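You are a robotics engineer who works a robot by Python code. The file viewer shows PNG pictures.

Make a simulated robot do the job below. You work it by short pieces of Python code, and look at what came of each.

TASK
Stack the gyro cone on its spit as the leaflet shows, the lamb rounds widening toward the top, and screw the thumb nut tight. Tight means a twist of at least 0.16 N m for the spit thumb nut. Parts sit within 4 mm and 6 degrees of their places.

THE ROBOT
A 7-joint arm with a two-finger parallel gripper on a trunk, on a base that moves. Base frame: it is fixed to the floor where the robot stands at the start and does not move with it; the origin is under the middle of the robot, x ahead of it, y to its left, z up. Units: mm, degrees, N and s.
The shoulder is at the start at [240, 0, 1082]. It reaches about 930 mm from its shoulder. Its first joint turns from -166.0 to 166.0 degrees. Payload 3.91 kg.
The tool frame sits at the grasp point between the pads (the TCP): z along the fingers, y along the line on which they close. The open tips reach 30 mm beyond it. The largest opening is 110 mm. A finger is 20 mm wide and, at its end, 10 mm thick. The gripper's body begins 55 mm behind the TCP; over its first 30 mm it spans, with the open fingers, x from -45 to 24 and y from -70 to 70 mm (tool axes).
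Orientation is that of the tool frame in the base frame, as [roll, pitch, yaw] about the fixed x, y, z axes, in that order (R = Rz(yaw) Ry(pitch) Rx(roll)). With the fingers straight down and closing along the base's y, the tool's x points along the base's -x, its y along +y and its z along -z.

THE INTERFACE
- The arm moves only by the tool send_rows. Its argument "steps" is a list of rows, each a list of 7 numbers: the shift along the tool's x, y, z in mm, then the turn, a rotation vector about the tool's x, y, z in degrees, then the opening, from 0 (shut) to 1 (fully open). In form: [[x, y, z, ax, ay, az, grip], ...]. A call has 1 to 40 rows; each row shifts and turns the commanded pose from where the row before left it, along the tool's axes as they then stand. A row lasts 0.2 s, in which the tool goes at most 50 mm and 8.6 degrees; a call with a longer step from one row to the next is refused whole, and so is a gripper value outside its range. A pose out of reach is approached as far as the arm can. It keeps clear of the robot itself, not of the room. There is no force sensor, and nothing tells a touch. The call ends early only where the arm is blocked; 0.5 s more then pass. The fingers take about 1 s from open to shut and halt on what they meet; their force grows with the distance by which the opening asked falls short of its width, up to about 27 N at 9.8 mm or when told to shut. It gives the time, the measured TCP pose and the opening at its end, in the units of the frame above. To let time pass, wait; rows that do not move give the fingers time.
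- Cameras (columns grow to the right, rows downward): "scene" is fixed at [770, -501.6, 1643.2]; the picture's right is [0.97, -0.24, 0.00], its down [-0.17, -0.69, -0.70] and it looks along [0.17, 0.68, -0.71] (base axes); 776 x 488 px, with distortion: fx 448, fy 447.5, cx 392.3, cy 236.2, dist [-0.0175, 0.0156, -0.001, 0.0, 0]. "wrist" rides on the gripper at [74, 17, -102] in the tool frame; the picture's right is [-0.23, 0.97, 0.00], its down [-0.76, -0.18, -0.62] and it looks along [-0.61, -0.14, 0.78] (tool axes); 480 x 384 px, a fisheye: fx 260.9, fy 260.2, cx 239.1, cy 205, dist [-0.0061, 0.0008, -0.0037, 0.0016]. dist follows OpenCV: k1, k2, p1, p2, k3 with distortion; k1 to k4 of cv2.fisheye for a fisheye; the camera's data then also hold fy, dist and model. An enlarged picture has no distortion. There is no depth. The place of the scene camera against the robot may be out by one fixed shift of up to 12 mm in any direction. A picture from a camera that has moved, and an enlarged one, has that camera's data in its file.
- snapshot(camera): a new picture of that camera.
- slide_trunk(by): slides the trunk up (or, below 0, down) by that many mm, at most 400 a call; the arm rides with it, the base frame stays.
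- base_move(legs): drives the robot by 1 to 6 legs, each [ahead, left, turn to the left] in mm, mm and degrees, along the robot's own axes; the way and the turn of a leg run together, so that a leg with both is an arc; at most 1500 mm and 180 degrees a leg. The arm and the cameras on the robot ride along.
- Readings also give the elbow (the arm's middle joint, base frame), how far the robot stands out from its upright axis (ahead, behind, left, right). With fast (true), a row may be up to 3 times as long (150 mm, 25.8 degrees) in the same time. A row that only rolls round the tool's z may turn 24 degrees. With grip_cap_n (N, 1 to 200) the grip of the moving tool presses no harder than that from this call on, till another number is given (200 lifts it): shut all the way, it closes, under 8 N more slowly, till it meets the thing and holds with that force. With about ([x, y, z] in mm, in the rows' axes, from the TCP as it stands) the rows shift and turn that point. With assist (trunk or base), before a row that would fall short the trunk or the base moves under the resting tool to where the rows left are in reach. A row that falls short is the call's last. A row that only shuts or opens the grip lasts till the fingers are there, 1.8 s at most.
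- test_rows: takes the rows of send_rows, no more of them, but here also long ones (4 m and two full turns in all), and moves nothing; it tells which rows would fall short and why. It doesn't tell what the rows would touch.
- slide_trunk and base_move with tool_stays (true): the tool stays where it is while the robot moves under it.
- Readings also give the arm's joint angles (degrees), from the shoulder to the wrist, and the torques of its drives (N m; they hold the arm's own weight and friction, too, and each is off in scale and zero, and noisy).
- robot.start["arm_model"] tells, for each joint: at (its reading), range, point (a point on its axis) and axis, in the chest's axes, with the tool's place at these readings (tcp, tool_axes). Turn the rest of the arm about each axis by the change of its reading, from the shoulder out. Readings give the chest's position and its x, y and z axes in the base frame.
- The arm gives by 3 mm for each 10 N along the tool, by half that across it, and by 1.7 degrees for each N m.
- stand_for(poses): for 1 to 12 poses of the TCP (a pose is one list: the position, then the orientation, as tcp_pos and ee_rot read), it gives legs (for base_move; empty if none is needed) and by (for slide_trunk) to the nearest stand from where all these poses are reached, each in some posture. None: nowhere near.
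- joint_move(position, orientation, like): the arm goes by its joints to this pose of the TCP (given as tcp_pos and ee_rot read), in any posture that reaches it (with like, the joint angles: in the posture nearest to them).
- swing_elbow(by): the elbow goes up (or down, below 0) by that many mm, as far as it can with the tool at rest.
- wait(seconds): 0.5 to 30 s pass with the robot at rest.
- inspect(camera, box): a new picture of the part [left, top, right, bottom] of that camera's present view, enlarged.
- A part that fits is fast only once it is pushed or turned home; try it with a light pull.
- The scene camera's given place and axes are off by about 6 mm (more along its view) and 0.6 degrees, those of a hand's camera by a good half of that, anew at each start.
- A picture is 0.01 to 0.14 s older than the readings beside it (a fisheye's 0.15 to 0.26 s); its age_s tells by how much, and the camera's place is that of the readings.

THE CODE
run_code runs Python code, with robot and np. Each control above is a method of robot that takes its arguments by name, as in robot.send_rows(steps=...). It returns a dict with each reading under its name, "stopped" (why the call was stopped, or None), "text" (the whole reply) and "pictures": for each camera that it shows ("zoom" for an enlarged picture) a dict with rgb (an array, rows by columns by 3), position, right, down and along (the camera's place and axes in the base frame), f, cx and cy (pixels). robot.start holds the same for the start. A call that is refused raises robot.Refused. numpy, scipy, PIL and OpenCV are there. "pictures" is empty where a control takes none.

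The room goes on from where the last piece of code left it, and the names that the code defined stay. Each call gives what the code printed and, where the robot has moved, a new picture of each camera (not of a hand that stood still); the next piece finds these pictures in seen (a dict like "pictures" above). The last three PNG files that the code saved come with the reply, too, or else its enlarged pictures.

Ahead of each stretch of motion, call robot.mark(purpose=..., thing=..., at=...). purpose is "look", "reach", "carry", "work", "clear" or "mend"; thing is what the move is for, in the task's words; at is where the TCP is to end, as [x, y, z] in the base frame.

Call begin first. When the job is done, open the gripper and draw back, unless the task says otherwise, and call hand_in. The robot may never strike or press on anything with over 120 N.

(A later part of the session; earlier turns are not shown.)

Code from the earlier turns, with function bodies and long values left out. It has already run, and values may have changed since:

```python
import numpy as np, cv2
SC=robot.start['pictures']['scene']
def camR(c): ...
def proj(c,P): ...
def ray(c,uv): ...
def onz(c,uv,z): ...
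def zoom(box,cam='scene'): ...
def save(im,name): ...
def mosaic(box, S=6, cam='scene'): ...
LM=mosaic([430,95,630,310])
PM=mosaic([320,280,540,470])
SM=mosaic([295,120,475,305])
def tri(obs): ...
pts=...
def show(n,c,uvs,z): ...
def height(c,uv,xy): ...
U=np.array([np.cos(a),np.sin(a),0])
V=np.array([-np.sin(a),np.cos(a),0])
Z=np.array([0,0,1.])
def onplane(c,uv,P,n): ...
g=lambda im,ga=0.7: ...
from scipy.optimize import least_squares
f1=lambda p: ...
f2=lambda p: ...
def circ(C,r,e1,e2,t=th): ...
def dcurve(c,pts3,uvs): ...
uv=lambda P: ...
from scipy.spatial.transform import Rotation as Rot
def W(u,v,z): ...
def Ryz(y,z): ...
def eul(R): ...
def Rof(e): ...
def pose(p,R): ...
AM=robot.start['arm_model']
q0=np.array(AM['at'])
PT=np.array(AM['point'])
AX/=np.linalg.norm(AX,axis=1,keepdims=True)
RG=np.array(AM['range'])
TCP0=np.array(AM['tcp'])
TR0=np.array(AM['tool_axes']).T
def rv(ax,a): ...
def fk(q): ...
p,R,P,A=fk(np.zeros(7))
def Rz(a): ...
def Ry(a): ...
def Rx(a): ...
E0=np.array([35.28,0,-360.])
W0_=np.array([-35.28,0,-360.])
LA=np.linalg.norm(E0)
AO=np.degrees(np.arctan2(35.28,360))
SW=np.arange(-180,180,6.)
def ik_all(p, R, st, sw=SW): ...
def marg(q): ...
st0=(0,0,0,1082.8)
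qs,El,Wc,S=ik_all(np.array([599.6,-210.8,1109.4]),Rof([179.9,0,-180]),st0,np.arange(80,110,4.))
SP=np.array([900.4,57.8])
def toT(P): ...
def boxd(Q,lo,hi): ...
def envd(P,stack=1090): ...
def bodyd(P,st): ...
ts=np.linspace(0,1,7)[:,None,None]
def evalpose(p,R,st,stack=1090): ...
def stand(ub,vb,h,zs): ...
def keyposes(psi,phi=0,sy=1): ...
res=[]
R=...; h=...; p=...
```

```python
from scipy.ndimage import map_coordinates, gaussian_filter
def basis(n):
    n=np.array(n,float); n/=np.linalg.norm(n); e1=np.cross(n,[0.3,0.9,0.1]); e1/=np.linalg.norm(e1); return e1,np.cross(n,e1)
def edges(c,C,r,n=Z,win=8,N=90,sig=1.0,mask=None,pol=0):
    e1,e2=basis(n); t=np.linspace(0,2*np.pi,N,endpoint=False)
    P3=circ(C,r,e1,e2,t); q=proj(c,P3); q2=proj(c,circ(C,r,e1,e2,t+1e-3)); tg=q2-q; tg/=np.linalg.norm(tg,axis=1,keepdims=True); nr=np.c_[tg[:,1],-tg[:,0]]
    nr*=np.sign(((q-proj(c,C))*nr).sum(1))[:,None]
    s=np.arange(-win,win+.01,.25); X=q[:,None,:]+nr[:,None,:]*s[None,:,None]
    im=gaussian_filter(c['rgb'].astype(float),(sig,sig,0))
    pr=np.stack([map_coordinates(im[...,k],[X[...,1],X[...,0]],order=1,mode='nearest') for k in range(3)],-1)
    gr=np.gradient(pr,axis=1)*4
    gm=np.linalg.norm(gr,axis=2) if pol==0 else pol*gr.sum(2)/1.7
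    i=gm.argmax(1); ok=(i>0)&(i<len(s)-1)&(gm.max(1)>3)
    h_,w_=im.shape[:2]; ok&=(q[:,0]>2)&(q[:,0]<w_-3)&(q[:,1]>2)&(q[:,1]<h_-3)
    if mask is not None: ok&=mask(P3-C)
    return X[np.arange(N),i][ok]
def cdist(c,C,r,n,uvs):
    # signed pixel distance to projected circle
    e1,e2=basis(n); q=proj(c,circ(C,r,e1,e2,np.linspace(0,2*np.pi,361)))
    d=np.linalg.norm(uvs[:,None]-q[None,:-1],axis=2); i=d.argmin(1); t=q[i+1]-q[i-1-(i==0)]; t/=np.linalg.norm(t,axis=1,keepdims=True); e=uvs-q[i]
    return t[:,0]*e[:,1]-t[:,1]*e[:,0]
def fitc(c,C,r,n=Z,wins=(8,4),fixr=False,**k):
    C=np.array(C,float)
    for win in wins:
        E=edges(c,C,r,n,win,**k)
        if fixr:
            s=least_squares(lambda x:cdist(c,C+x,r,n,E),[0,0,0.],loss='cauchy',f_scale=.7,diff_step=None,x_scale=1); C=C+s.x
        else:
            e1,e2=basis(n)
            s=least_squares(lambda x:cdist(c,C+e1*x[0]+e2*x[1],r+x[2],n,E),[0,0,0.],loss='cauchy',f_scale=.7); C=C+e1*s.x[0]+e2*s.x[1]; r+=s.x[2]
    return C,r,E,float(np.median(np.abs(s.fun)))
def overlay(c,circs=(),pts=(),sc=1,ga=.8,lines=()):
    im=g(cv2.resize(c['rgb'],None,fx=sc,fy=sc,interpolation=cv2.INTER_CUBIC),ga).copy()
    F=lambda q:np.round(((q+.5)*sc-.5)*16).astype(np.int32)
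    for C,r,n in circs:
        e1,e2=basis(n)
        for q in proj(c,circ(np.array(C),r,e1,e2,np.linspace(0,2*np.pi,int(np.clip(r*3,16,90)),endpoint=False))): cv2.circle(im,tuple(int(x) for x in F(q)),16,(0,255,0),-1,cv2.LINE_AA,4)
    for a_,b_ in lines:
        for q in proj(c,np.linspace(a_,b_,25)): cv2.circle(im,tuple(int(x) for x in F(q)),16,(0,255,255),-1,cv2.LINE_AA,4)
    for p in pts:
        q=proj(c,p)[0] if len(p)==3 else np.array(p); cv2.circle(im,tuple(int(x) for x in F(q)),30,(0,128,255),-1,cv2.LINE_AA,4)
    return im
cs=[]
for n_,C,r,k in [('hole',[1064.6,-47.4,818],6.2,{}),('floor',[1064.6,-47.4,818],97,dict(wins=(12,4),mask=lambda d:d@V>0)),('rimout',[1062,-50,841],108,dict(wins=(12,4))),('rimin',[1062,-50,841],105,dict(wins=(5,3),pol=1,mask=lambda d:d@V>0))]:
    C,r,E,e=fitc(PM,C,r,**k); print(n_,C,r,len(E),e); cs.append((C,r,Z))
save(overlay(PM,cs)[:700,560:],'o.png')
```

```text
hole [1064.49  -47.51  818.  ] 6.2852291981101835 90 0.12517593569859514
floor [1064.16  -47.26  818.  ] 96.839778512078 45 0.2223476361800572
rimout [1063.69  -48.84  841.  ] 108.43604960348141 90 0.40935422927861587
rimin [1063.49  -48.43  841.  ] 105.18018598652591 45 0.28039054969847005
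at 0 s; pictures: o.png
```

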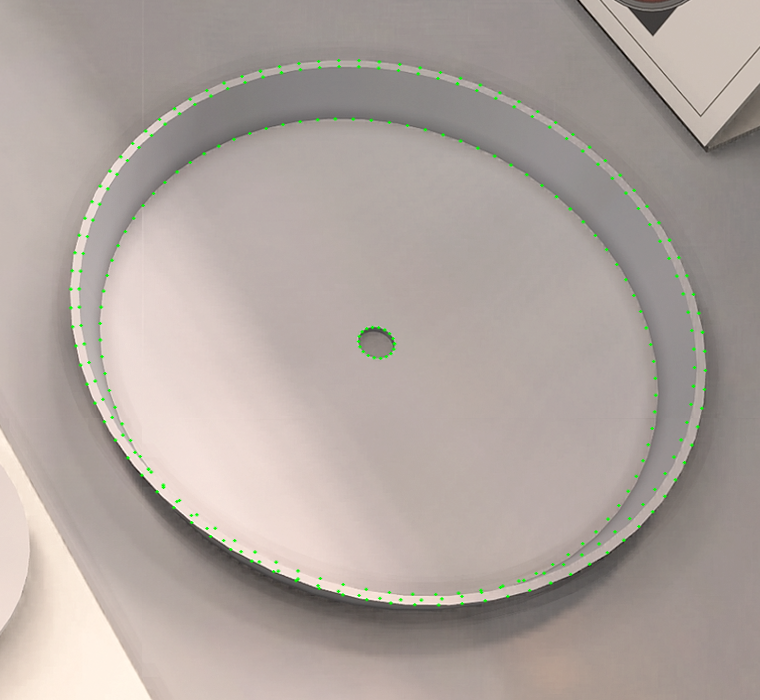

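```python
from scipy.spatial.transform import Slerp
from scipy.ndimage import gaussian_filter1d
LAST=dict(robot.start); LOG=[]
GRIP=1.0
def meas(r=None):
    r=r or LAST; return np.array(r['tcp_pos'],float),Rof(r['ee_rot'])
CMD=meas()
def rotv(R): return Rot.from_matrix(R).as_rotvec(degrees=True)
def rvm(v): return Rot.from_rotvec(v,degrees=True).as_matrix()
def plan(wps,start=None,vmax=45,wmax=8,blend=25,g0=None):
    # wps: (p,R,grip[,vmax]); corners are rounded, start and end eased
    p,R=start or CMD; gp=GRIP if g0 is None else g0
    tt=[0];Ps=[p];Rs=[R];Gs=[gp]
    for wp in wps:
        p2,R2,g2=wp[:3]; vm=wp[3] if len(wp)>3 else vmax
        g2=Gs[-1] if g2 is None else g2
        tt.append(tt[-1]+max(np.linalg.norm(p2-Ps[-1])/vm,np.linalg.norm(rotv(Rs[-1].T@R2))/wmax,0.05)); Ps.append(np.array(p2,float));Rs.append(R2);Gs.append(g2)
    tt=np.array(tt); n=int(np.ceil(tt[-1]+1.5)); pad=(n-tt[-1])/2
    sl=Slerp(tt,Rot.from_matrix(np.array(Rs))); Ps=np.array(Ps); out=[]
    for k in range(1,n+1):
        s=np.clip(k-pad+np.linspace(-.75,.75,13),0,tt[-1])
        if k==n: s[:]=tt[-1]
        out.append((np.stack([np.interp(s,tt,Ps[:,j]) for j in range(3)],1).mean(0),sl(s).mean().as_matrix(),float(np.interp(s,tt,Gs).mean())))
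    return out
def torows(path,start=None):
    p,R=start or CMD; rows=[]
    for p2,R2,g2 in path:
        rows.append([round(float(x),4) for x in list(R.T@(p2-p))+list(rotv(R.T@R2))+[min(max(g2,0),1)]]); p,R=p2,R2
    return rows
def report(r):
    p,R=meas(r)
    print('t',r['t'],'stopped',r['stopped'],'| uvz',toT(p).round(1),'err',toT(p-CMD[0]).round(1),'rot err',rotv(R@CMD[1].T).round(2),'open',r['opening'])
    print('   q',r['joint angles'],'elbow',toT(np.array(r['elbow'])).round(0),'tq',r['joint torques'])
def go(wps,test=True,**k):
    global CMD,GRIP,LAST
    kw={a:k.pop(a) for a in ('grip_cap_n','assist') if a in k}
    path=plan(wps,**k)
    for i in range(0,len(path),40):
        pt=path[i:i+40]; rows=torows(pt)
        if test:
            tr=robot.test_rows(steps=rows)
            if 'every row is in reach' not in tr['text']: print('NOT MOVED:',tr['text']); raise RuntimeError('reach')
        r=robot.send_rows(steps=rows,**kw); LAST=r; CMD=(pt[-1][0],pt[-1][1]); GRIP=pt[-1][2]; LOG.append((CMD,{a:b for a,b in r.items() if a!='pictures'}))
        report(r)
        if r['stopped']: print(r['text']); CMD=meas(); raise RuntimeError('stopped')
    return r
def grip(gv,**kw):
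    global GRIP,LAST
    r=robot.send_rows(steps=[[0,0,0,0,0,0,float(gv)]],**kw); GRIP=gv; LAST=r; report(r); return r
def mark(pu,th_,p): robot.mark(purpose=pu,thing=th_,at=[round(float(x),1) for x in p])
PAN=np.array([1064.4,-47.4,818])
sl_=np.radians(21.8); zt=U*np.sin(sl_)-Z*np.cos(sl_); Rpan=Ryz(U,zt)
tip=PAN-U*100.7+Z*5.5; Ppan=tip-30*zt
pre=Ppan-zt*60
print(toT(Ppan),toT(pre))
mark('reach','drip pan',Ppan)
r=go([(pre-zt*50,Rpan,0.2),(pre,Rpan,0.2)])
print(r['text'])
```

```text
[ 921.06 -261.36  851.35] [ 898.78 -261.36  907.06]
NOT MOVED: would fall short: row 8, 9, 10, 11, 12 (row 8: joint 7 at its end (1 is at the shoulder); short by 12.0 mm and 3.0 degrees; another posture of the arm reaches the last pose; with assist the robot looks for a place from which the rows are in reach)
Traceback (most recent call last):
  File "code17", line 58, in <module>
    r=go([(pre-zt*50,Rpan,0.2),(pre,Rpan,0.2)])
  File "code17", line 43, in go
    if 'every row is in reach' not in tr['text']: print('NOT MOVED:',tr['text']); raise RuntimeError('reach')
                                                                                  ^^^^^^^^^^^^^^^^^^^^^^^^^^^
RuntimeError: reach
at 0 s; pictures: scene, wrist
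```

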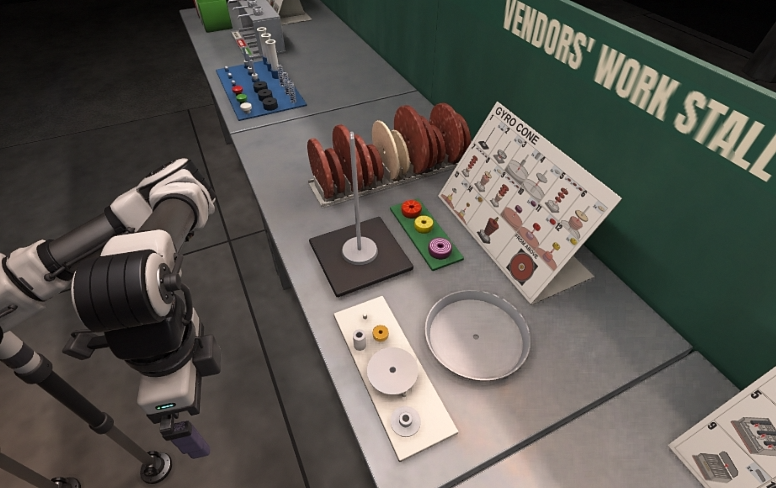

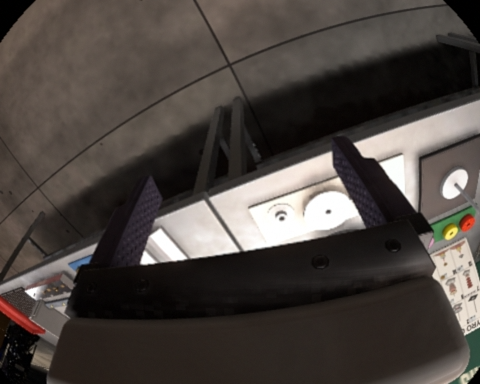

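```python
Rpan=Ryz(-U,zt)
def postures(p,R,st,sws=(0,30,60,90,120)):
    o=ik_all(p,R,st,np.array(sws,float))
    for s,q,e in zip(sws,o[0][:,0],o[1]): print('  sw',s,q.round(0),toT(e).round(0),'m',marg(q).round(0))
postures(pre,Rpan,st0)
mark('reach','drip pan',Ppan)
r=go([(pre-zt*50,Rpan,0.2),(pre,Rpan,0.2)])
print(r['text'])
```

```text
sw 0 [   8.   56.    0.   72. -172.  106.   74.] [ 533. -156.  908.] m -8.0
  sw 30 [-11.  61.  35.  72. 158. 104.  56.] [563. -71. 932.] m 6.0
  sw 60 [-24.  74.  64.  72. 131.  94.  41.] [585.  -7. 999.] m 21.0
  sw 90 [-28.  91.  89.  72. 107.  79.  33.] [ 591.   16. 1090.] m 33.0
  sw 120 [-24. 108. 114.  72.  84.  62.  31.] [ 581.   -6. 1181.] m 16.0
t 3.7 stopped None | uvz [ 900.9 -261.   906.3] err [ 2.1  0.4 -0.8] rot err [ 0.06  0.22 -0.15] open 22.7
   q [-27.1, 94.9, 94.6, 70.8, 102.1, 75.3, 32.3] elbow [ 589.   15. 1112.] tq [-0.34, 14.12, -9.32, 0.14, 0.39, -0.19, -0.12]
t: 3.7
tcp_pos: [935.0, -73.7, 906.3]
ee_rot: [-158.4, 0.1, -78.5]
opening: 22.7
joint angles: [-27.1, 94.9, 94.6, 70.8, 102.1, 75.3, 32.3]
joint torques: [-0.34, 14.12, -9.32, 0.14, 0.39, -0.19, -0.12]
elbow: [574.3, 133.7, 1111.9]
joints allow a turn about the tool's z of: [140.0, -210.0]
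trunk travel left (down, up): [-597.0, 86.0]
robot x, y, heading: [-2.0, 0.9, -0.0]
stands out: [971.0, 340.0, 340.0, 340.0]
chest position: [140.0, -1.5, 1083.0]
chest axes: [[1.0, 0.0, -0.0001], [0.0, 1.0, 0.0], [0.0001, 0.0, 1.0]]
at 4 s; pictures: scene, wrist
```

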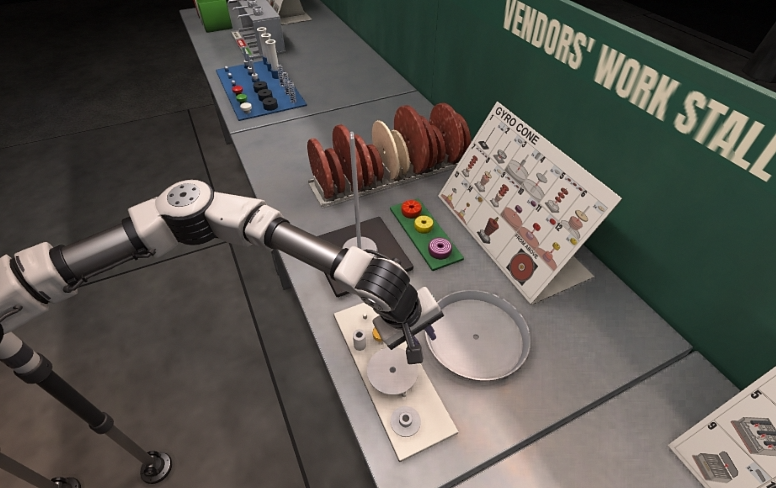

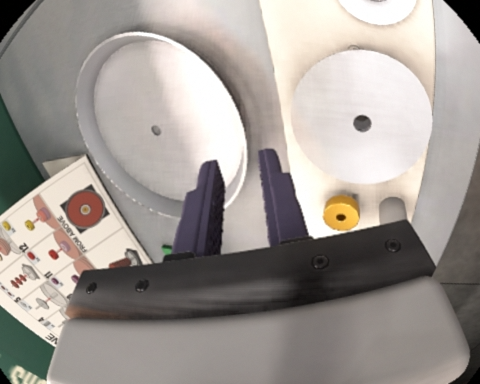

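```python
def campose_in_tool(c,r=None):
    p,R=meas(r); return R.T@(c['position']-p), camR(c)@R
print(*campose_in_tool(robot.start['pictures']['wrist'],robot.start),sep='\n')
w1=seen['wrist']; print(*campose_in_tool(w1),sep='\n')
def zat(cam,P,hw,c=None):
    c=c or (SC if cam=='scene' else seen['wrist'])
    q=proj(c,P)[0] if len(P)==3 else np.array(P); Wd,Hd=(776,488) if cam=='scene' else (480,384)
    hh=hw*488/776 if cam=='scene' else hw
    x0=np.clip(q[0]-hw,0,Wd-2*hw); y0=np.clip(q[1]-hh,0,Hd-2*hh)
    return zoom([x0,y0,x0+2*hw,y0+2*hh],cam)
A1=zat('wrist',(160,125),100); A2=zat('wrist',(362,120),80); A3=zat('wrist',(362,212),45); A4=zat('wrist',(85,195),50); A5=zat('wrist',(240,185),50); A6=zat('wrist',(375,35),40)
def tile(ims,nc=3):
    ims=list(ims); hh=max(i.shape[0] for i in ims); ww=max(i.shape[1] for i in ims)
    out=np.zeros((hh*((len(ims)+nc-1)//nc),ww*min(nc,len(ims)),3),np.uint8)
    for k,i in enumerate(ims): out[k//nc*hh:k//nc*hh+i.shape[0],k%nc*ww:k%nc*ww+i.shape[1]]=i
    return out
save(tile([z['rgb'] for z in (A1,A2,A3,A4,A5,A6)]),'a.png')
S1=zat('scene',(420,320),64); save(g(cv2.resize(S1['rgb'],None,fx=1.5,fy=1.5,interpolation=cv2.INTER_CUBIC),.6),'b.png')
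```

```text
[  72.5    16.98 -103.27]
[[-0.23  0.97  0.  ]
 [-0.76 -0.18 -0.62]
 [-0.61 -0.14  0.78]]
[  75.57   15.56 -102.35]
[[-0.23  0.97  0.  ]
 [-0.76 -0.18 -0.62]
 [-0.61 -0.14  0.78]]
at 4 s; pictures: a.png, b.png
```

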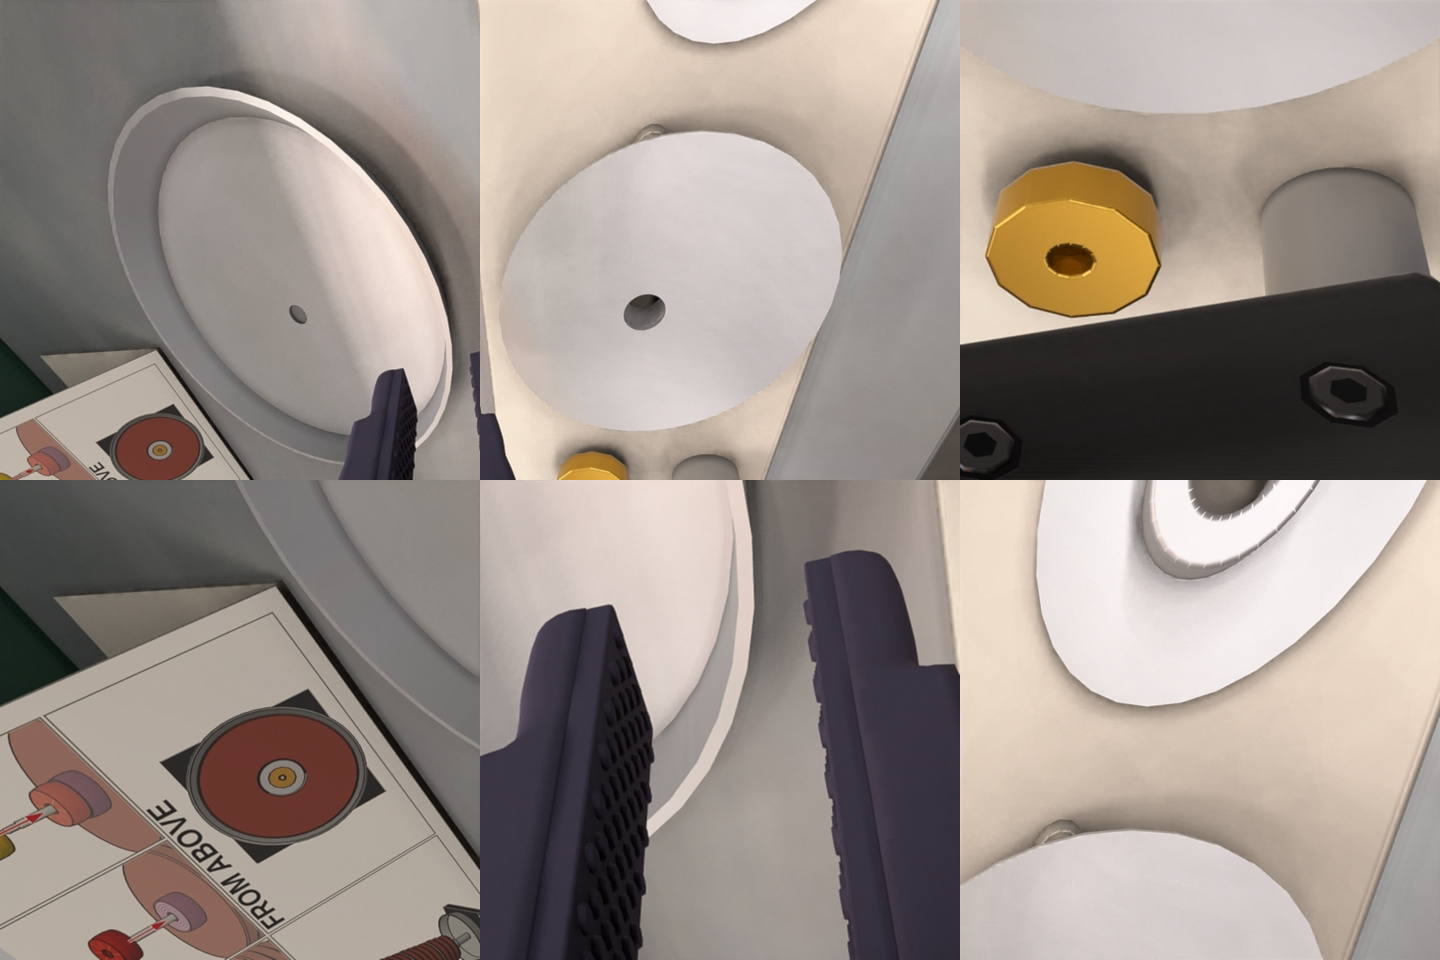

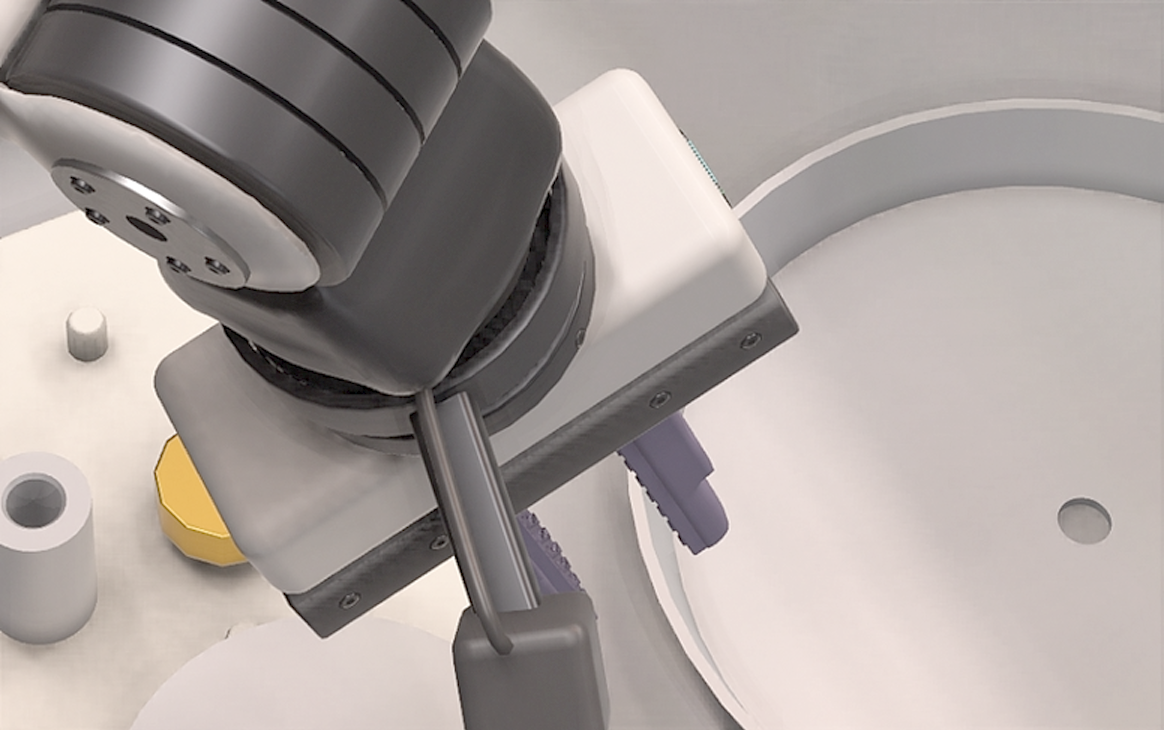

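```python
def fkw(r):
    p,R,_,_=fk(np.array(r['joint angles'])); Rc=np.array(r['chest axes']).T
    return np.array(r['chest position'])+Rc@p,Rc@R
np.set_printoptions(precision=3)
w0=robot.start['pictures']['wrist']
for c,r,cm in ((w0,robot.start,meas(robot.start)),(w1,LAST,CMD)):
    for n_,(p,R) in (('read',meas(r)),('fk',fkw(r)),('cmd',cm)):
        print(n_,p,R.T@(c['position']-p),rotv(Rot.from_matrix(R.T@camR(c).T).as_matrix()))
r=robot.snapshot(camera='wrist'); print(r['text']); print(r['pictures']['wrist']['position'],w1['position'],A1['position'])
np.set_printoptions(precision=2)
```

```text
read [ 599.6 -210.8 1109.4] [  72.5     16.98  -103.271] [-27.439 -34.645  98.747]
fk [ 599.401 -211.177 1111.163] [  72.277   17.237 -101.544] [-27.499 -34.572  98.847]
cmd [ 599.6 -210.8 1109.4] [  72.5     16.98  -103.271] [-27.439 -34.645  98.747]
read [935.  -73.7 906.3] [  75.568   15.56  -102.347] [-27.351 -34.62   98.699]
fk [935.074 -75.113 906.901] [  74.043   15.628 -101.795] [-27.294 -34.579  98.765]
cmd [933.04  -74.484 907.064] [  75.216   13.79  -100.871] [-27.485 -34.538  98.936]
taken
[ 899.  -158.3  995.6] [ 899.  -158.3  995.6] [ 899.  -158.3  995.6]
at 4 s; pictures: none, as the robot has not moved
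```

```python
B=[zat('wrist',p,40) for p in ((116,286),(356,255))]
save(g(tile([z['rgb'] for z in B]+[zat('wrist',(238,155),40)['rgb']]),.5),'a.png'); B.append(zat('wrist',(238,155),40))
save(g(cv2.resize(LM['rgb'][880:1280,440:1020],None,fx=2,fy=2,interpolation=cv2.INTER_CUBIC),.7),'b.png')
save(g(cv2.resize(A4['rgb'],None,fx=2,fy=2,interpolation=cv2.INTER_CUBIC),.6),'c.png')
```

```text
at 4 s; pictures: a.png, b.png, c.png
```

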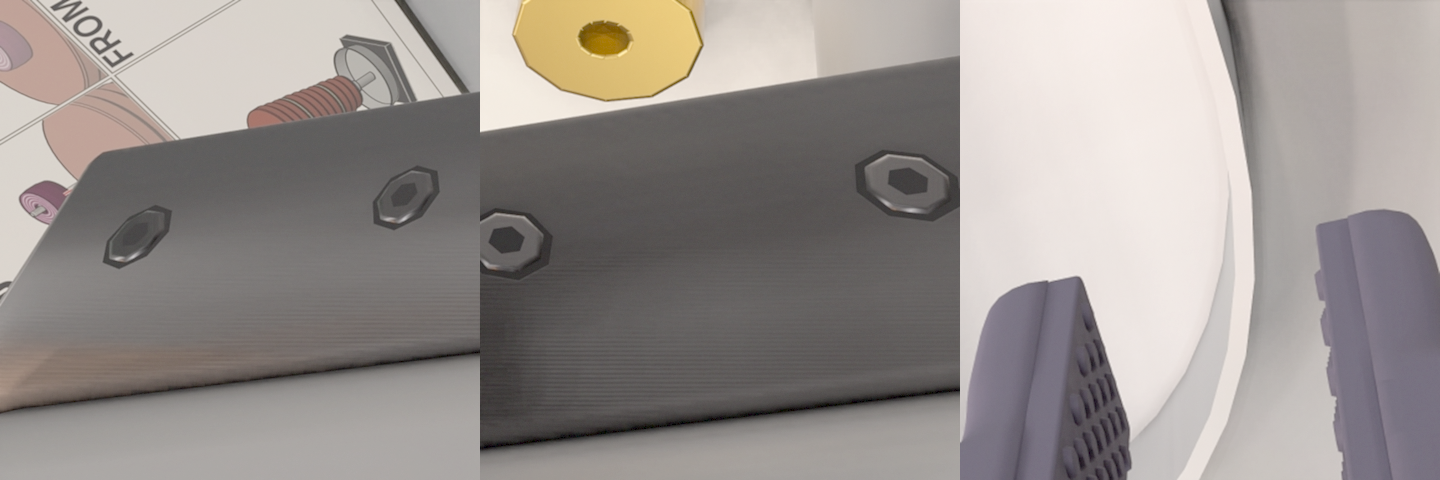

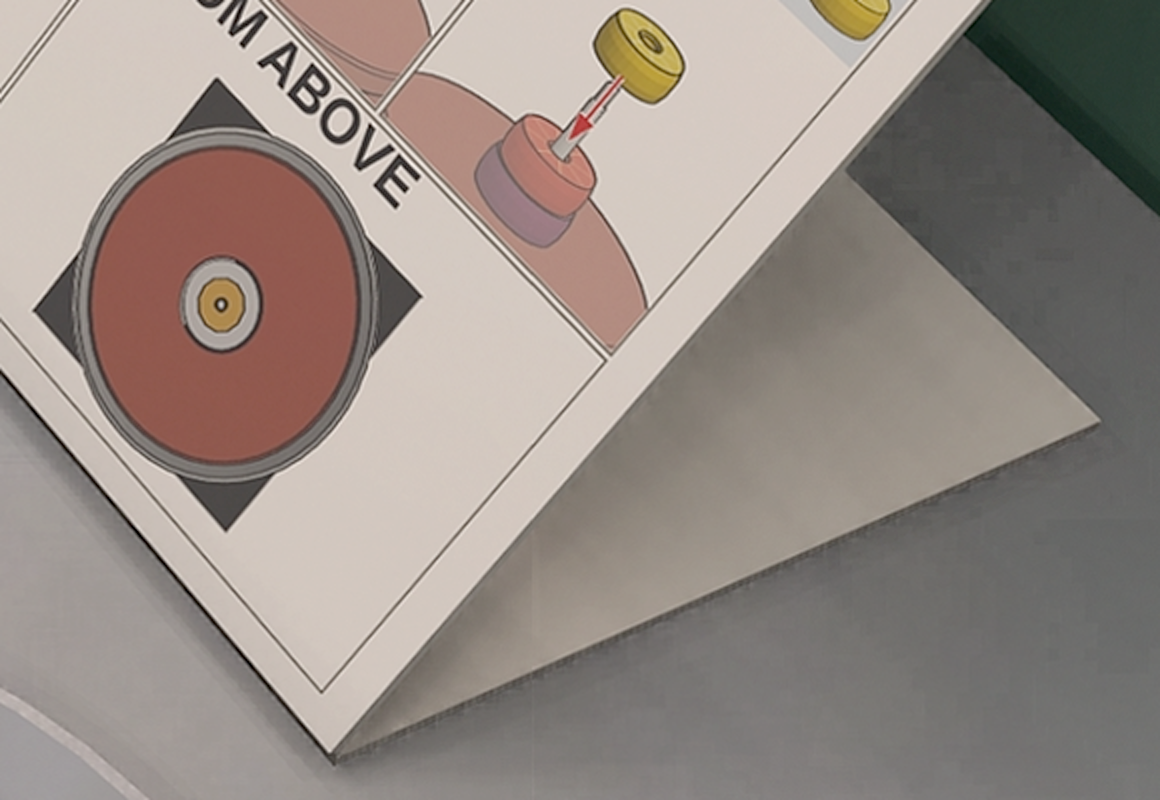

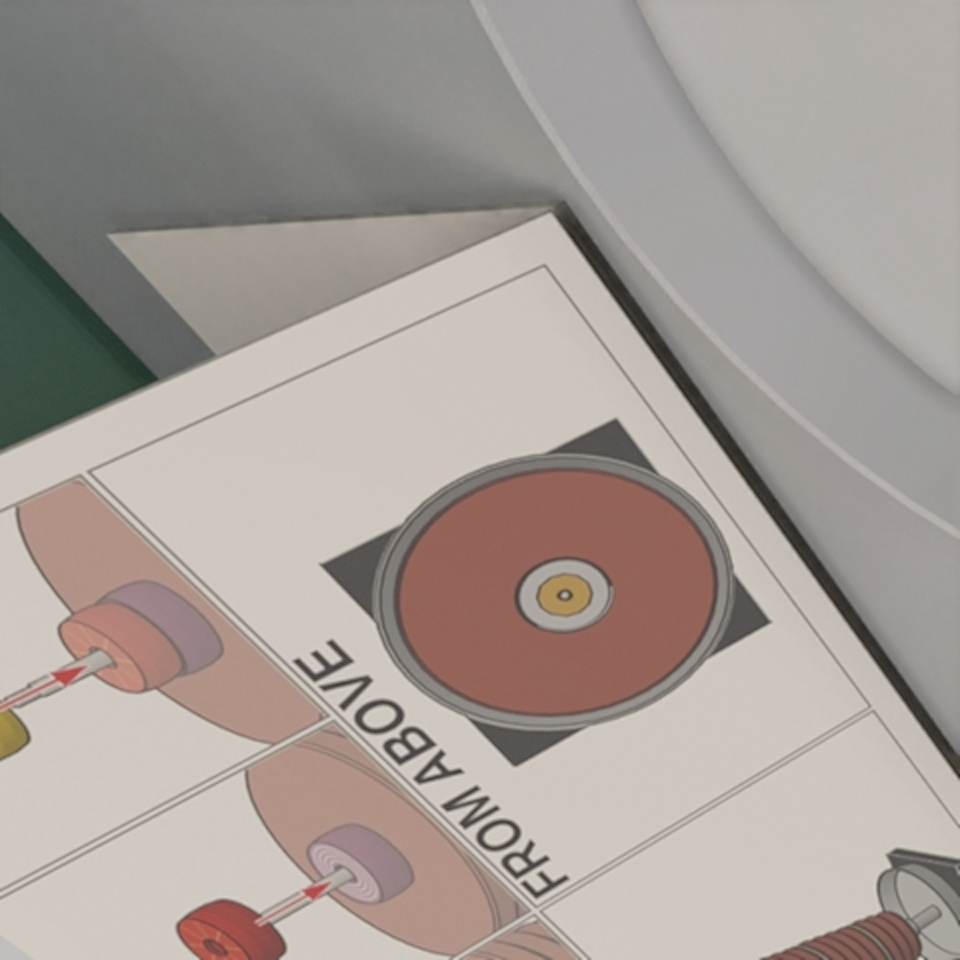

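```python
TN=np.array([74,17.2,-102.]); RN=rvm([-27.40,-34.60,98.76])  # cam->tool
def fuse(r,c):
    L=[meas(r),fkw(r)]
    if c is not None:
        Rc=Rot.from_matrix(camR(c).T).as_matrix()@RN.T
        Rm=Rot.from_matrix(np.array([L[0][1],L[1][1],Rc])).mean().as_matrix()
        L.append((c['position']-Rm@TN,Rc))
    return np.mean([l[0] for l in L],0),Rot.from_matrix(np.array([l[1] for l in L])).mean().as_matrix()
VIEWS={0:fuse(robot.start,w0),1:fuse(LAST,w1)}
OBS=[]  # (cam,view,name,dir in camera frame,sigma rad); names starting with '@' are tool-fixed
def addobs(cam,view,name,c,uv,sig=None):
    d=camR(c)@ray(c,uv)[0]; OBS.append((cam,view,name,d/np.linalg.norm(d),sig or (0.0005 if cam=='s' else 0.0012)))
def ctr(c,uv,z,r,n=Z,**k):
    C,r2,E,e=fitc(c,onz(c,uv,z)[0],r,n,**k); return proj(c,C)[0],r2,e
for k,o in pts.items():
    sg=3 if k in('basecornerFR','greenNL','boardc','boardc2','leafc') else 1
    addobs('s',None,k,*o[0],sig=.0005*sg); addobs('w',0,k,*o[1],sig=.0012*sg)
for nm,c,uv_,z_,r_ in (('pan',A1,(298,314),818,6.3),('plate',A2,(164.5,312),845,6.3),('nut',A3,(111,260),841,4.7)):
    q,r2,e=ctr(c,uv_,z_,r_,wins=(4,3)); print(nm,q,r2,e); addobs('w',1,nm,c,q)
for nm,c,uv_,z_,r_ in (('pan',PM,(936,342),818,6.3),('plate',PM,(435,541),845,6.3),('nut',PM,(363,311),841,4.7),('spacer',PM,(235,328),860,6.5)):
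    q,r2,e=ctr(c,uv_,z_,r_,wins=(4,3)); print(nm,q,r2,e)
    if nm in('pan','nut'): addobs('s',None,nm,c,q)
hl=lambda u,v:((u-.5)/2+440,(v-.5)/2+880)
for nm,a_,b_ in (('lf1',(221,304),(565,595)),('lf2',(322,692),(546,265)),('lf3',(1100,421),(108,234)),('lf4',(605,361),(89,472)),('lf5',(33,311),(771,622))):
    addobs('s',None,nm,LM,hl(*a_)); addobs('w',1,nm,A4,h(*b_))
h15=lambda u,v:((u+.5)/1.5-.5,(v+.5)/1.5-.5)
for nm,c,a_,b_ in (('@s1',B[0],(137,236),(751,342)),('@s2',B[0],(405,196),(660,400)),('@s3',B[1],(26,240),(440,543)),('@s4',B[1],(428,181),(350,601))):
    addobs('w',1,nm,c,a_); addobs('s',1,nm,S1,h15(*b_))
addobs('w',1,'@fL',B[2],(119,276)); addobs('w',1,'@fR',B[2],(357,225)); addobs('s',1,'@fL',S1,h15(694,555),sig=.001)
addobs('s',None,'tip',SM,(340,74.5))
RS0=Rot.from_matrix(camR(SC).T).as_matrix()
EST={'@s1':[24,-48,-66],'@s2':[24,-26,-66],'@s3':[24,26,-66],'@s4':[24,48,-66],'@fL':[10,-12,30],'@fR':[10,12,30],'tip':[872,238,1170],'pan':PAN,'nut':[868,0,841]}
for k,o in pts.items(): EST[k]=tri(o)[0]
for k in ('lf1','lf2','lf3','lf4','lf5'): EST[k]=[1250,20,860]
CAL=np.zeros(12); DV={}
def constraints(X):
    o=[]
    o+=list((X['tip']-X['spitfoot'])[:2]/.4)
    o+=[(X['@s1'][1]+X['@s4'][1])/.2,(X['@s2'][1]+X['@s3'][1])/.2]
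    for k in ('@s2','@s3','@s4'): o+=[(X[k][0]-X['@s1'][0])/.1,(X[k][2]-X['@s1'][2])/.1]
    o+=[(X['@s1'][0]-24)/1.,(X['@fL'][0]-10)/.7,(X['@fL'][2]-30)/.7,(X['@fL'][1]+12)/.7]+list((X['@fR']-X['@fL']*[1,-1,1])/.2)
    o+=[(X['boardc'][2]-X['boardc2'][2])/.5,(X['tomato'][2]-X['lemon'][2])/1.5]
    return o
def BA(verbose=True):
    global CAL,DV,TW,RW,PS,RS
    names=sorted({o[2] for o in OBS}); vs=sorted(VIEWS)
    x0=np.r_[CAL,np.concatenate([DV.get(v,np.zeros(6)) for v in vs]),np.concatenate([np.array(EST[n],float) for n in names])]
    def un(x):
        PS=SC['position']+x[:3]; RS=rvm(x[3:6])@RS0; TW=TN+x[6:9]; RW=rvm(x[9:12])@RN
        PV={v:(VIEWS[v][0]+x[12+6*i:15+6*i],rvm(x[15+6*i:18+6*i])@VIEWS[v][1]) for i,v in enumerate(vs)}
        X=dict(zip(names,x[12+6*len(vs):].reshape(-1,3))); return PS,RS,TW,RW,PV,X
    def fn(x):
        PS,RS,TW,RW,PV,X=un(x); o=[]
        for cam,v,n,d,sg in OBS:
            P=X[n]
            if cam=='s':
                if n[0]=='@': P=PV[v][0]+PV[v][1]@P
                e=RS.T@(P-PS)
            else:
                if n[0]!='@': P=PV[v][1].T@(P-PV[v][0])
                e=RW.T@(P-TW)
            o+=list((e/np.linalg.norm(e)-d)/sg)
        o+=list(x[:3]/9)+list(x[3:6]/.5)+list(x[6:9]/3)+list(x[9:12]/.3)
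        o+=list((x[12:12+6*len(vs)].reshape(-1,6)/[.6,.6,.6,.06,.06,.06]).ravel())
        return np.array(o+constraints(X))
    s=least_squares(fn,x0,loss='soft_l1',f_scale=2,x_scale='jac')
    PS,RS,TW,RW,PV,X=un(s.x); CAL=s.x[:12]; DV={v:s.x[12+6*i:18+6*i] for i,v in enumerate(vs)}; EST.update(X)
    sd=np.sqrt(np.diag(np.linalg.pinv(s.jac.T@s.jac))); SD=dict(zip(names,sd[12+6*len(vs):].reshape(-1,3)))
    print('cal',CAL,'\nsd ',sd[:12],'cost',round(s.cost,1))
    e=np.linalg.norm(s.fun[:3*len(OBS)].reshape(-1,3),axis=1)
    print('big',[(o[0],o[1],o[2],round(x,1)) for o,x in zip(OBS,e) if x>2])
    if verbose:
        for v in vs: print('view',v,DV[v])
        for n in names: print(n,X[n] if n[0]=='@' else toT(X[n]),SD[n].round(1))
BA()
```

```text
pan [297.62 314.16] 5.717772536734198 0.03322468275614382
plate [163.77 312.31] 5.646367010529179 0.055686014293010344
nut [109.18 259.27] 4.126138783799238 0.3558218807919539
pan [936.01 342.16] 6.287047243045041 0.12695559083493899
plate [435.02 540.94] 6.311771263110426 0.02330123444051357
nut [362.82 311.85] 4.51655067652519 0.21924040547599247
spacer [235.19 329.85] 6.719475315323476 0.5700978069622581
Traceback (most recent call last):
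  File "code22", line 26, in <module>
    addobs('s',None,nm,LM,hl(*a_)); addobs('w',1,nm,A4,h(*b_))
                                                       ~^^^^^
TypeError: 'int' object is not callable
at 4 s; pictures: none, as the robot has not moved
```

```python
half=lambda u,v:((u-.5)/2,(v-.5)/2)
OBS=[o for o in OBS if o[2]!='lf1']
for nm,a_,b_ in (('lf1',(221,304),(565,595)),('lf2',(322,692),(546,265)),('lf3',(1100,421),(108,234)),('lf4',(605,361),(89,472)),('lf5',(33,311),(771,622))):
    addobs('s',None,nm,LM,hl(*a_)); addobs('w',1,nm,A4,half(*b_))
h15=lambda u,v:((u+.5)/1.5-.5,(v+.5)/1.5-.5)
for nm,c,a_,b_ in (('@s1',B[0],(137,236),(751,342)),('@s2',B[0],(405,196),(660,400)),('@s3',B[1],(26,240),(440,543)),('@s4',B[1],(428,181),(350,601))):
    addobs('w',1,nm,c,a_); addobs('s',1,nm,S1,h15(*b_))
addobs('w',1,'@fL',B[2],(119,276)); addobs('w',1,'@fR',B[2],(357,225)); addobs('s',1,'@fL',S1,h15(694,555),sig=.001)
addobs('s',None,'tip',SM,(340,74.5))
RS0=Rot.from_matrix(camR(SC).T).as_matrix()
EST={'@s1':[24,-48,-66],'@s2':[24,-26,-66],'@s3':[24,26,-66],'@s4':[24,48,-66],'@fL':[10,-12,30],'@fR':[10,12,30],'tip':[872,238,1170],'pan':PAN,'nut':[868,0,841]}
for k,o in pts.items(): EST[k]=tri(o)[0]
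for k in ('lf1','lf2','lf3','lf4','lf5'): EST[k]=[1250,20,860]
CAL=np.zeros(12); DV={}
def constraints(X):
    o=[]
    o+=list((X['tip']-X['spitfoot'])[:2]/.4)
    o+=[(X['@s1'][1]+X['@s4'][1])/.2,(X['@s2'][1]+X['@s3'][1])/.2]
    for k in ('@s2','@s3','@s4'): o+=[(X[k][0]-X['@s1'][0])/.1,(X[k][2]-X['@s1'][2])/.1]
    o+=[(X['@s1'][0]-24)/1.,(X['@fL'][0]-10)/.7,(X['@fL'][2]-30)/.7,(X['@fL'][1]+12)/.7]+list((X['@fR']-X['@fL']*[1,-1,1])/.2)
    o+=[(X['boardc'][2]-X['boardc2'][2])/.5,(X['tomato'][2]-X['lemon'][2])/1.5]
    return o
def BA(verbose=True):
    global CAL,DV,TW,RW,PS,RS
    names=sorted({o[2] for o in OBS}); vs=sorted(VIEWS)
    x0=np.r_[CAL,np.concatenate([DV.get(v,np.zeros(6)) for v in vs]),np.concatenate([np.array(EST[n],float) for n in names])]
    def un(x):
        PS=SC['position']+x[:3]; RS=rvm(x[3:6])@RS0; TW=TN+x[6:9]; RW=rvm(x[9:12])@RN
        PV={v:(VIEWS[v][0]+x[12+6*i:15+6*i],rvm(x[15+6*i:18+6*i])@VIEWS[v][1]) for i,v in enumerate(vs)}
        X=dict(zip(names,x[12+6*len(vs):].reshape(-1,3))); return PS,RS,TW,RW,PV,X
    def fn(x):
        PS,RS,TW,RW,PV,X=un(x); o=[]
        for cam,v,n,d,sg in OBS:
            P=X[n]
            if cam=='s':
                if n[0]=='@': P=PV[v][0]+PV[v][1]@P
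                e=RS.T@(P-PS)
            else:
                if n[0]!='@': P=PV[v][1].T@(P-PV[v][0])
                e=RW.T@(P-TW)
            o+=list((e/np.linalg.norm(e)-d)/sg)
        o+=list(x[:3]/9)+list(x[3:6]/.5)+list(x[6:9]/3)+list(x[9:12]/.3)
        o+=list((x[12:12+6*len(vs)].reshape(-1,6)/[.6,.6,.6,.06,.06,.06]).ravel())
        return np.array(o+constraints(X))
    s=least_squares(fn,x0,x_scale='jac'); s=least_squares(fn,s.x,loss='soft_l1',f_scale=2,x_scale='jac',max_nfev=40)
    PS,RS,TW,RW,PV,X=un(s.x); CAL=s.x[:12]; DV={v:s.x[12+6*i:18+6*i] for i,v in enumerate(vs)}; EST.update(X)
    sd=np.sqrt(np.diag(np.linalg.pinv(s.jac.T@s.jac))); SD=dict(zip(names,sd[12+6*len(vs):].reshape(-1,3)))
    print('cal',CAL,'\nsd ',sd[:12],'cost',round(s.cost,1))
    e=np.linalg.norm(s.fun[:3*len(OBS)].reshape(-1,3),axis=1)
    print('big',[(o[0],o[1],o[2],round(float(x),1)) for o,x in zip(OBS,e) if x>2])
    if verbose:
        for v in vs: print('view',v,DV[v])
        for n in names: print(n,X[n] if n[0]=='@' else toT(X[n]),SD[n].round(1))
BA()
```

```text
cal [-1.96 -3.16 -7.29 -0.1  -0.42 -0.21  3.59 -0.45 -1.68 -0.2   0.12  0.19] 
sd  [2.2  2.11 4.81 0.2  0.12 0.15 0.72 0.24 1.41 0.08 0.2  0.11] cost 3.7
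big []
view 0 [-0.07 -0.01 -0.14 -0.01  0.01  0.  ]
view 1 [0.08 0.02 0.17 0.   0.01 0.  ]
@fL [ 10.13 -12.25  30.11] [0.6 0.2 0.7]
@fR [10.11 12.28 30.1 ] [0.6 0.2 0.7]
@s1 [ 23.58 -46.06 -63.21] [0.7 0.4 1.3]
@s2 [ 23.57 -25.27 -63.22] [0.7 0.2 1.3]
@s3 [ 23.59  25.27 -63.19] [0.7 0.2 1.3]
@s4 [ 23.58  46.04 -63.2 ] [0.7 0.3 1.3]
basecornerFR [1006.04  154.7   816.38] [3.1 6.8 6.3]
boardc [ 900.86 -419.9   806.32] [1.9 1.6 3.6]
boardc2 [ 783.23 -418.07  806.3 ] [1.6 1.4 3.6]
greenNL [1052.54  185.33  806.89] [3.5 7.5 6.7]
leafc [1199.18  173.61  804.04] [4.8 8.  7.2]
lemon [1098.04   75.3   827.98] [2.2 3.6 3.8]
lf1 [1223.54 -169.59  842.23] [2.3 1.9 1.9]
lf2 [1205.47 -236.16  808.54] [2.2 1.7 2. ]
lf3 [1394.86 -245.21  800.31] [3.3 2.2 2.2]
lf4 [1248.12 -236.35  884.41] [2.3 1.7 1.7]
lf5 [1207.41 -138.71  815.65] [2.2 2.1 2.2]
nut [ 857.42 -176.82  823.75] [0.8 1.8 2.5]
pan [1043.33 -262.52  799.72] [1.6 1.5 2.3]
plate [ 841.36 -268.71  829.39] [0.8 0.9 2.3]
spitfoot [907.85  56.95 829.59] [1.3 2.9 3.3]
tip [ 907.86   56.94 1159.21] [1.3 2.9 2.4]
tomato [1096.63  142.54  827.94] [2.3 3.9 3.8]
washer [ 822.48 -362.36  823.58] [1.  0.9 2.6]
at 4 s; pictures: none, as the robot has not moved
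```

```python
def cs_(c):
    c=dict(c); c.update(position=PS,right=RS[:,0],down=RS[:,1],along=RS[:,2]); return c
def vpose(v): return VIEWS[v][0]+DV.get(v,np.zeros(6))[:3], rvm(DV.get(v,np.zeros(6))[3:])@VIEWS[v][1]
def cw_(c,ps):
    p,R=vpose(ps) if isinstance(ps,int) else ps
    c=dict(c); M_=R@RW; c.update(position=p+R@TW,right=M_[:,0],down=M_[:,1],along=M_[:,2]); return c
def fitmulti(cams,C,r,n=Z,wins=(8,4),freen=False,fixr=False,masks=None,pol=0,N=90):
    C=np.array(C,float); n=np.array(n,float)
    for win in wins:
        Es=[edges(c,C,r,n,win,mask=masks[i] if masks else None,pol=pol,N=N) for i,c in enumerate(cams)]
        e1,e2=basis(n)
        def un(x): 
            nn=n+(e1*x[4]+e2*x[5])*.02*freen
            return C+x[:3],r+x[3]*(not fixr),nn/np.linalg.norm(nn)
        s=least_squares(lambda x:np.concatenate([cdist(c,*un(x),E) for c,E in zip(cams,Es) if len(E)]+[x*.02]),np.zeros(6),loss='cauchy',f_scale=.7)
        C,r,n=un(s.x)
    return C,r,n,[len(E) for E in Es],float(np.median(np.abs(s.fun[:-6])))
cams=[cs_(PM),cw_(A1,1)]
for nm,C,r,k in [('floor',EST['pan'],98.2,dict(masks=[lambda d:d@V>0,lambda d:d@U>10])),('rim',EST['pan']+21.5*Z,110,{})]:
    o=fitmulti(cams,C,r,wins=(5,3),**k); print(nm,toT(o[0]),o[1:])
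o2=fitmulti([cs_(PM),cw_(A2,1)],EST['plate'],50,wins=(6,3)); print('plate',toT(o2[0]),o2[1:])
save(tile([overlay(cams[1],[o[:3]],sc=1.5),overlay(cw_(A2,1),[o2[:3]],sc=1.5)]),'a.png')
print('stand dir',[np.degrees(np.arctan2(*(np.diff(onz(cs_(SM),p,816),axis=0)[0][[1,0]]))) for p in ([(85,716),(506,580)],[(250,1050),(709,878)])])
```

```text
floor [1043.09 -262.64  799.92] (np.float64(98.59888070241112), array([0., 0., 1.]), [45, 42], 0.22640943788743148)
rim [1042.98 -262.71  821.22] (np.float64(110.43205101389375), array([0., 0., 1.]), [90, 80], 0.28748859825053824)
plate [ 841.39 -268.19  828.24] (np.float64(50.103911415762035), array([0., 0., 1.]), [85, 89], 0.24035105228437736)
stand dir [np.float64(11.822989551856987), np.float64(12.067054615278758)]
at 4 s; pictures: a.png
```

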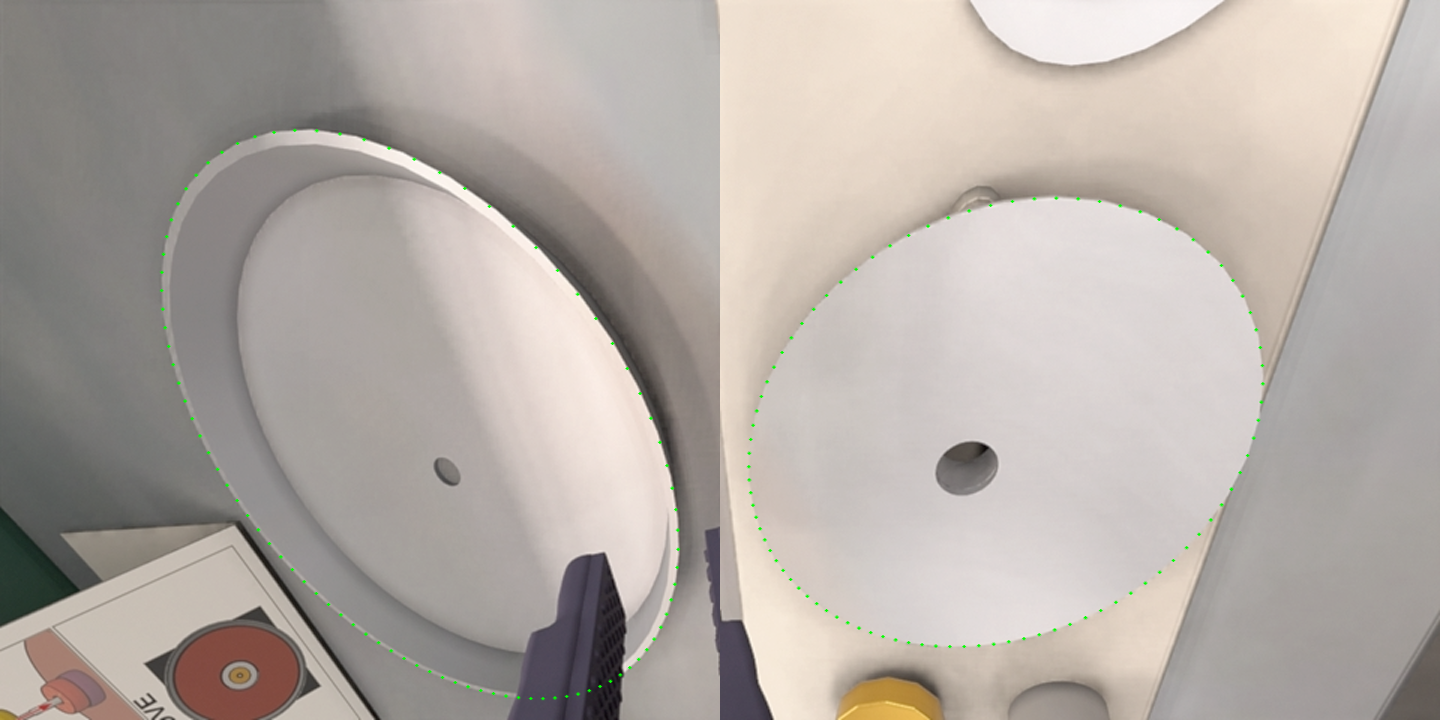

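```python
T=797.5
def wristpic():
    c=LAST.get('pictures',{}).get('wrist')
    return c if c is not None else robot.snapshot(camera='wrist')['pictures']['wrist']
def sync(K=.7):
    global CMD,WP
    WP=wristpic(); p,R=fuse(LAST,WP)
    print('   fused-cmd',toT(p-CMD[0]).round(1),rotv(R@CMD[1].T).round(2))
    CMD=(CMD[0]+K*(p-CMD[0]),rvm(K*rotv(R@CMD[1].T))@CMD[1])
print(LAST['pictures'].keys())
sync(.85)
PAN=W(1043.1,-262.6,800)
tip=PAN-U*102.9+Z*7; Ppan=tip-30*zt
mark('reach','drip pan',Ppan)
r=go([(Ppan-zt*35,Rpan,.16,35),(Ppan,Rpan,.14,15)]); sync(.5)
A1=zat('wrist',(238,155),45,WP); save(g(A1['rgb'],.6),'a.png')
```

```text
dict_keys([])
   fused-cmd [ 2.5 -0.6 -0.2] [ 0.06  0.19 -0.11]
t 5.6 stopped None | uvz [ 927.1 -262.3  835. ] err [-1.9  0.3  0.1] rot err [-0.06 -0.22 -0.15] open 15.4
   q [-23.2, 88.9, 97.9, 61.7, 105.0, 68.9, 35.5] elbow [ 594.  -10. 1072.] tq [0.08, 14.9, -9.05, 0.3, 0.24, -0.18, -0.08]
   fused-cmd [-1.8 -0.4  0.7] [-0.1  -0.19 -0.09]
at 6 s; pictures: scene, wrist, a.png
```

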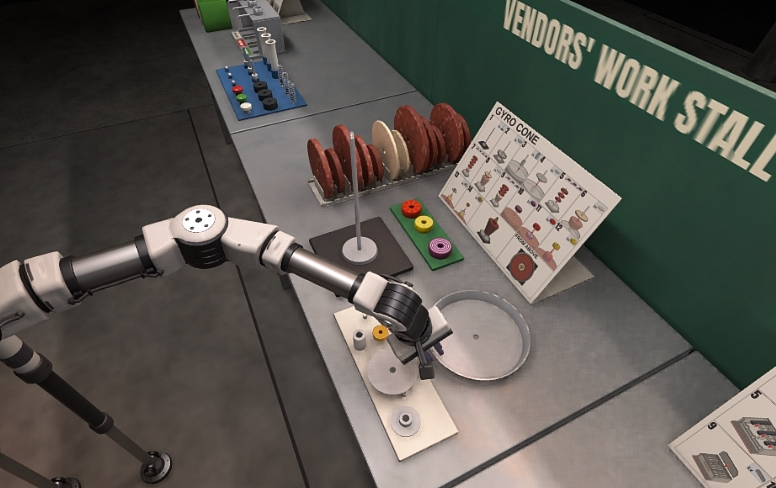

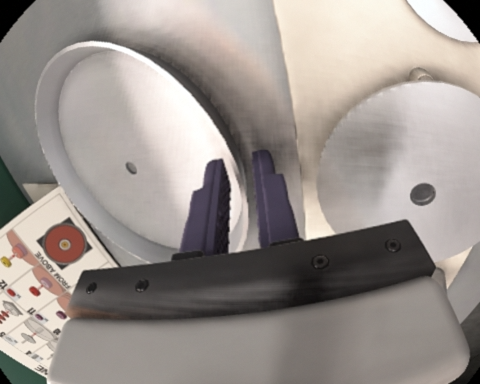

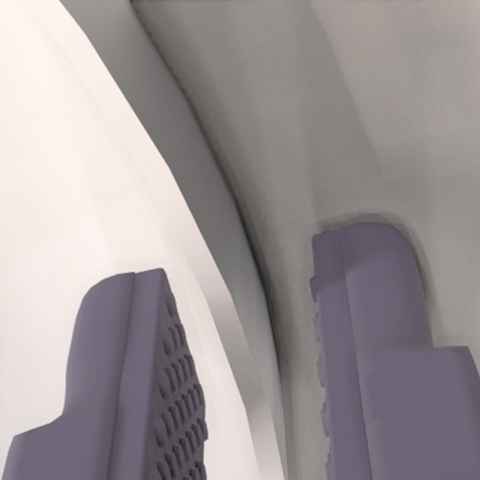

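```python
VIEWS[2]=fuse(LAST,WP)
def holeobs(nm,v,r_,n=Z,hw=40,C=None):
    C=EST[nm] if C is None else C
    z=zat('wrist',C,hw,cw_(WP,v)); c=cw_(z,v); C2,r2,E,e=fitc(c,C,r_,n,wins=(14,6,3)); q=proj(c,C2)[0]
    print(nm,'shift',toT(C2-C),'r',round(r2,2),'e',round(e,2)); addobs('w',v,nm,z,q); return overlay(c,[(C2,r2,n)])
ims=[holeobs('pan',2,6.4),holeobs('plate',2,6.4)]
A4=zat('wrist',(60,228),45); ims.append(g(A4['rgb'],.6))
save(tile(ims),'a.png')
p,R=vpose(2)
S1=zat('scene',p+R@[0,0,-30],64); save(overlay(cs_(S1),pts=[],sc=1.5,ga=.6),'b.png')
print([(proj(cs_(S1),p+R@EST[k])[0]*1.5+.25).round(1) for k in ('@s1','@s2','@s3','@s4')])
print([proj(cw_(A4,2),EST[k])[0].round(1) for k in ('lf1','lf2','lf3','lf4','lf5')])
```

```text
pan shift [1.03 1.42 0.  ] r 6.49 e 0.02
plate shift [-1.11  0.88  0.  ] r 6.41 e 0.01
[array([757.5, 252.2]), array([674.1, 306.9]), array([471. , 440.4]), array([387.3, 495.3])]
[array([306.5, 278.1]), array([288.2, 102.6]), array([76.9, 63.3]), array([ 10.8, 233.5]), array([427.6, 282.9])]
at 6 s; pictures: a.png, b.png
```

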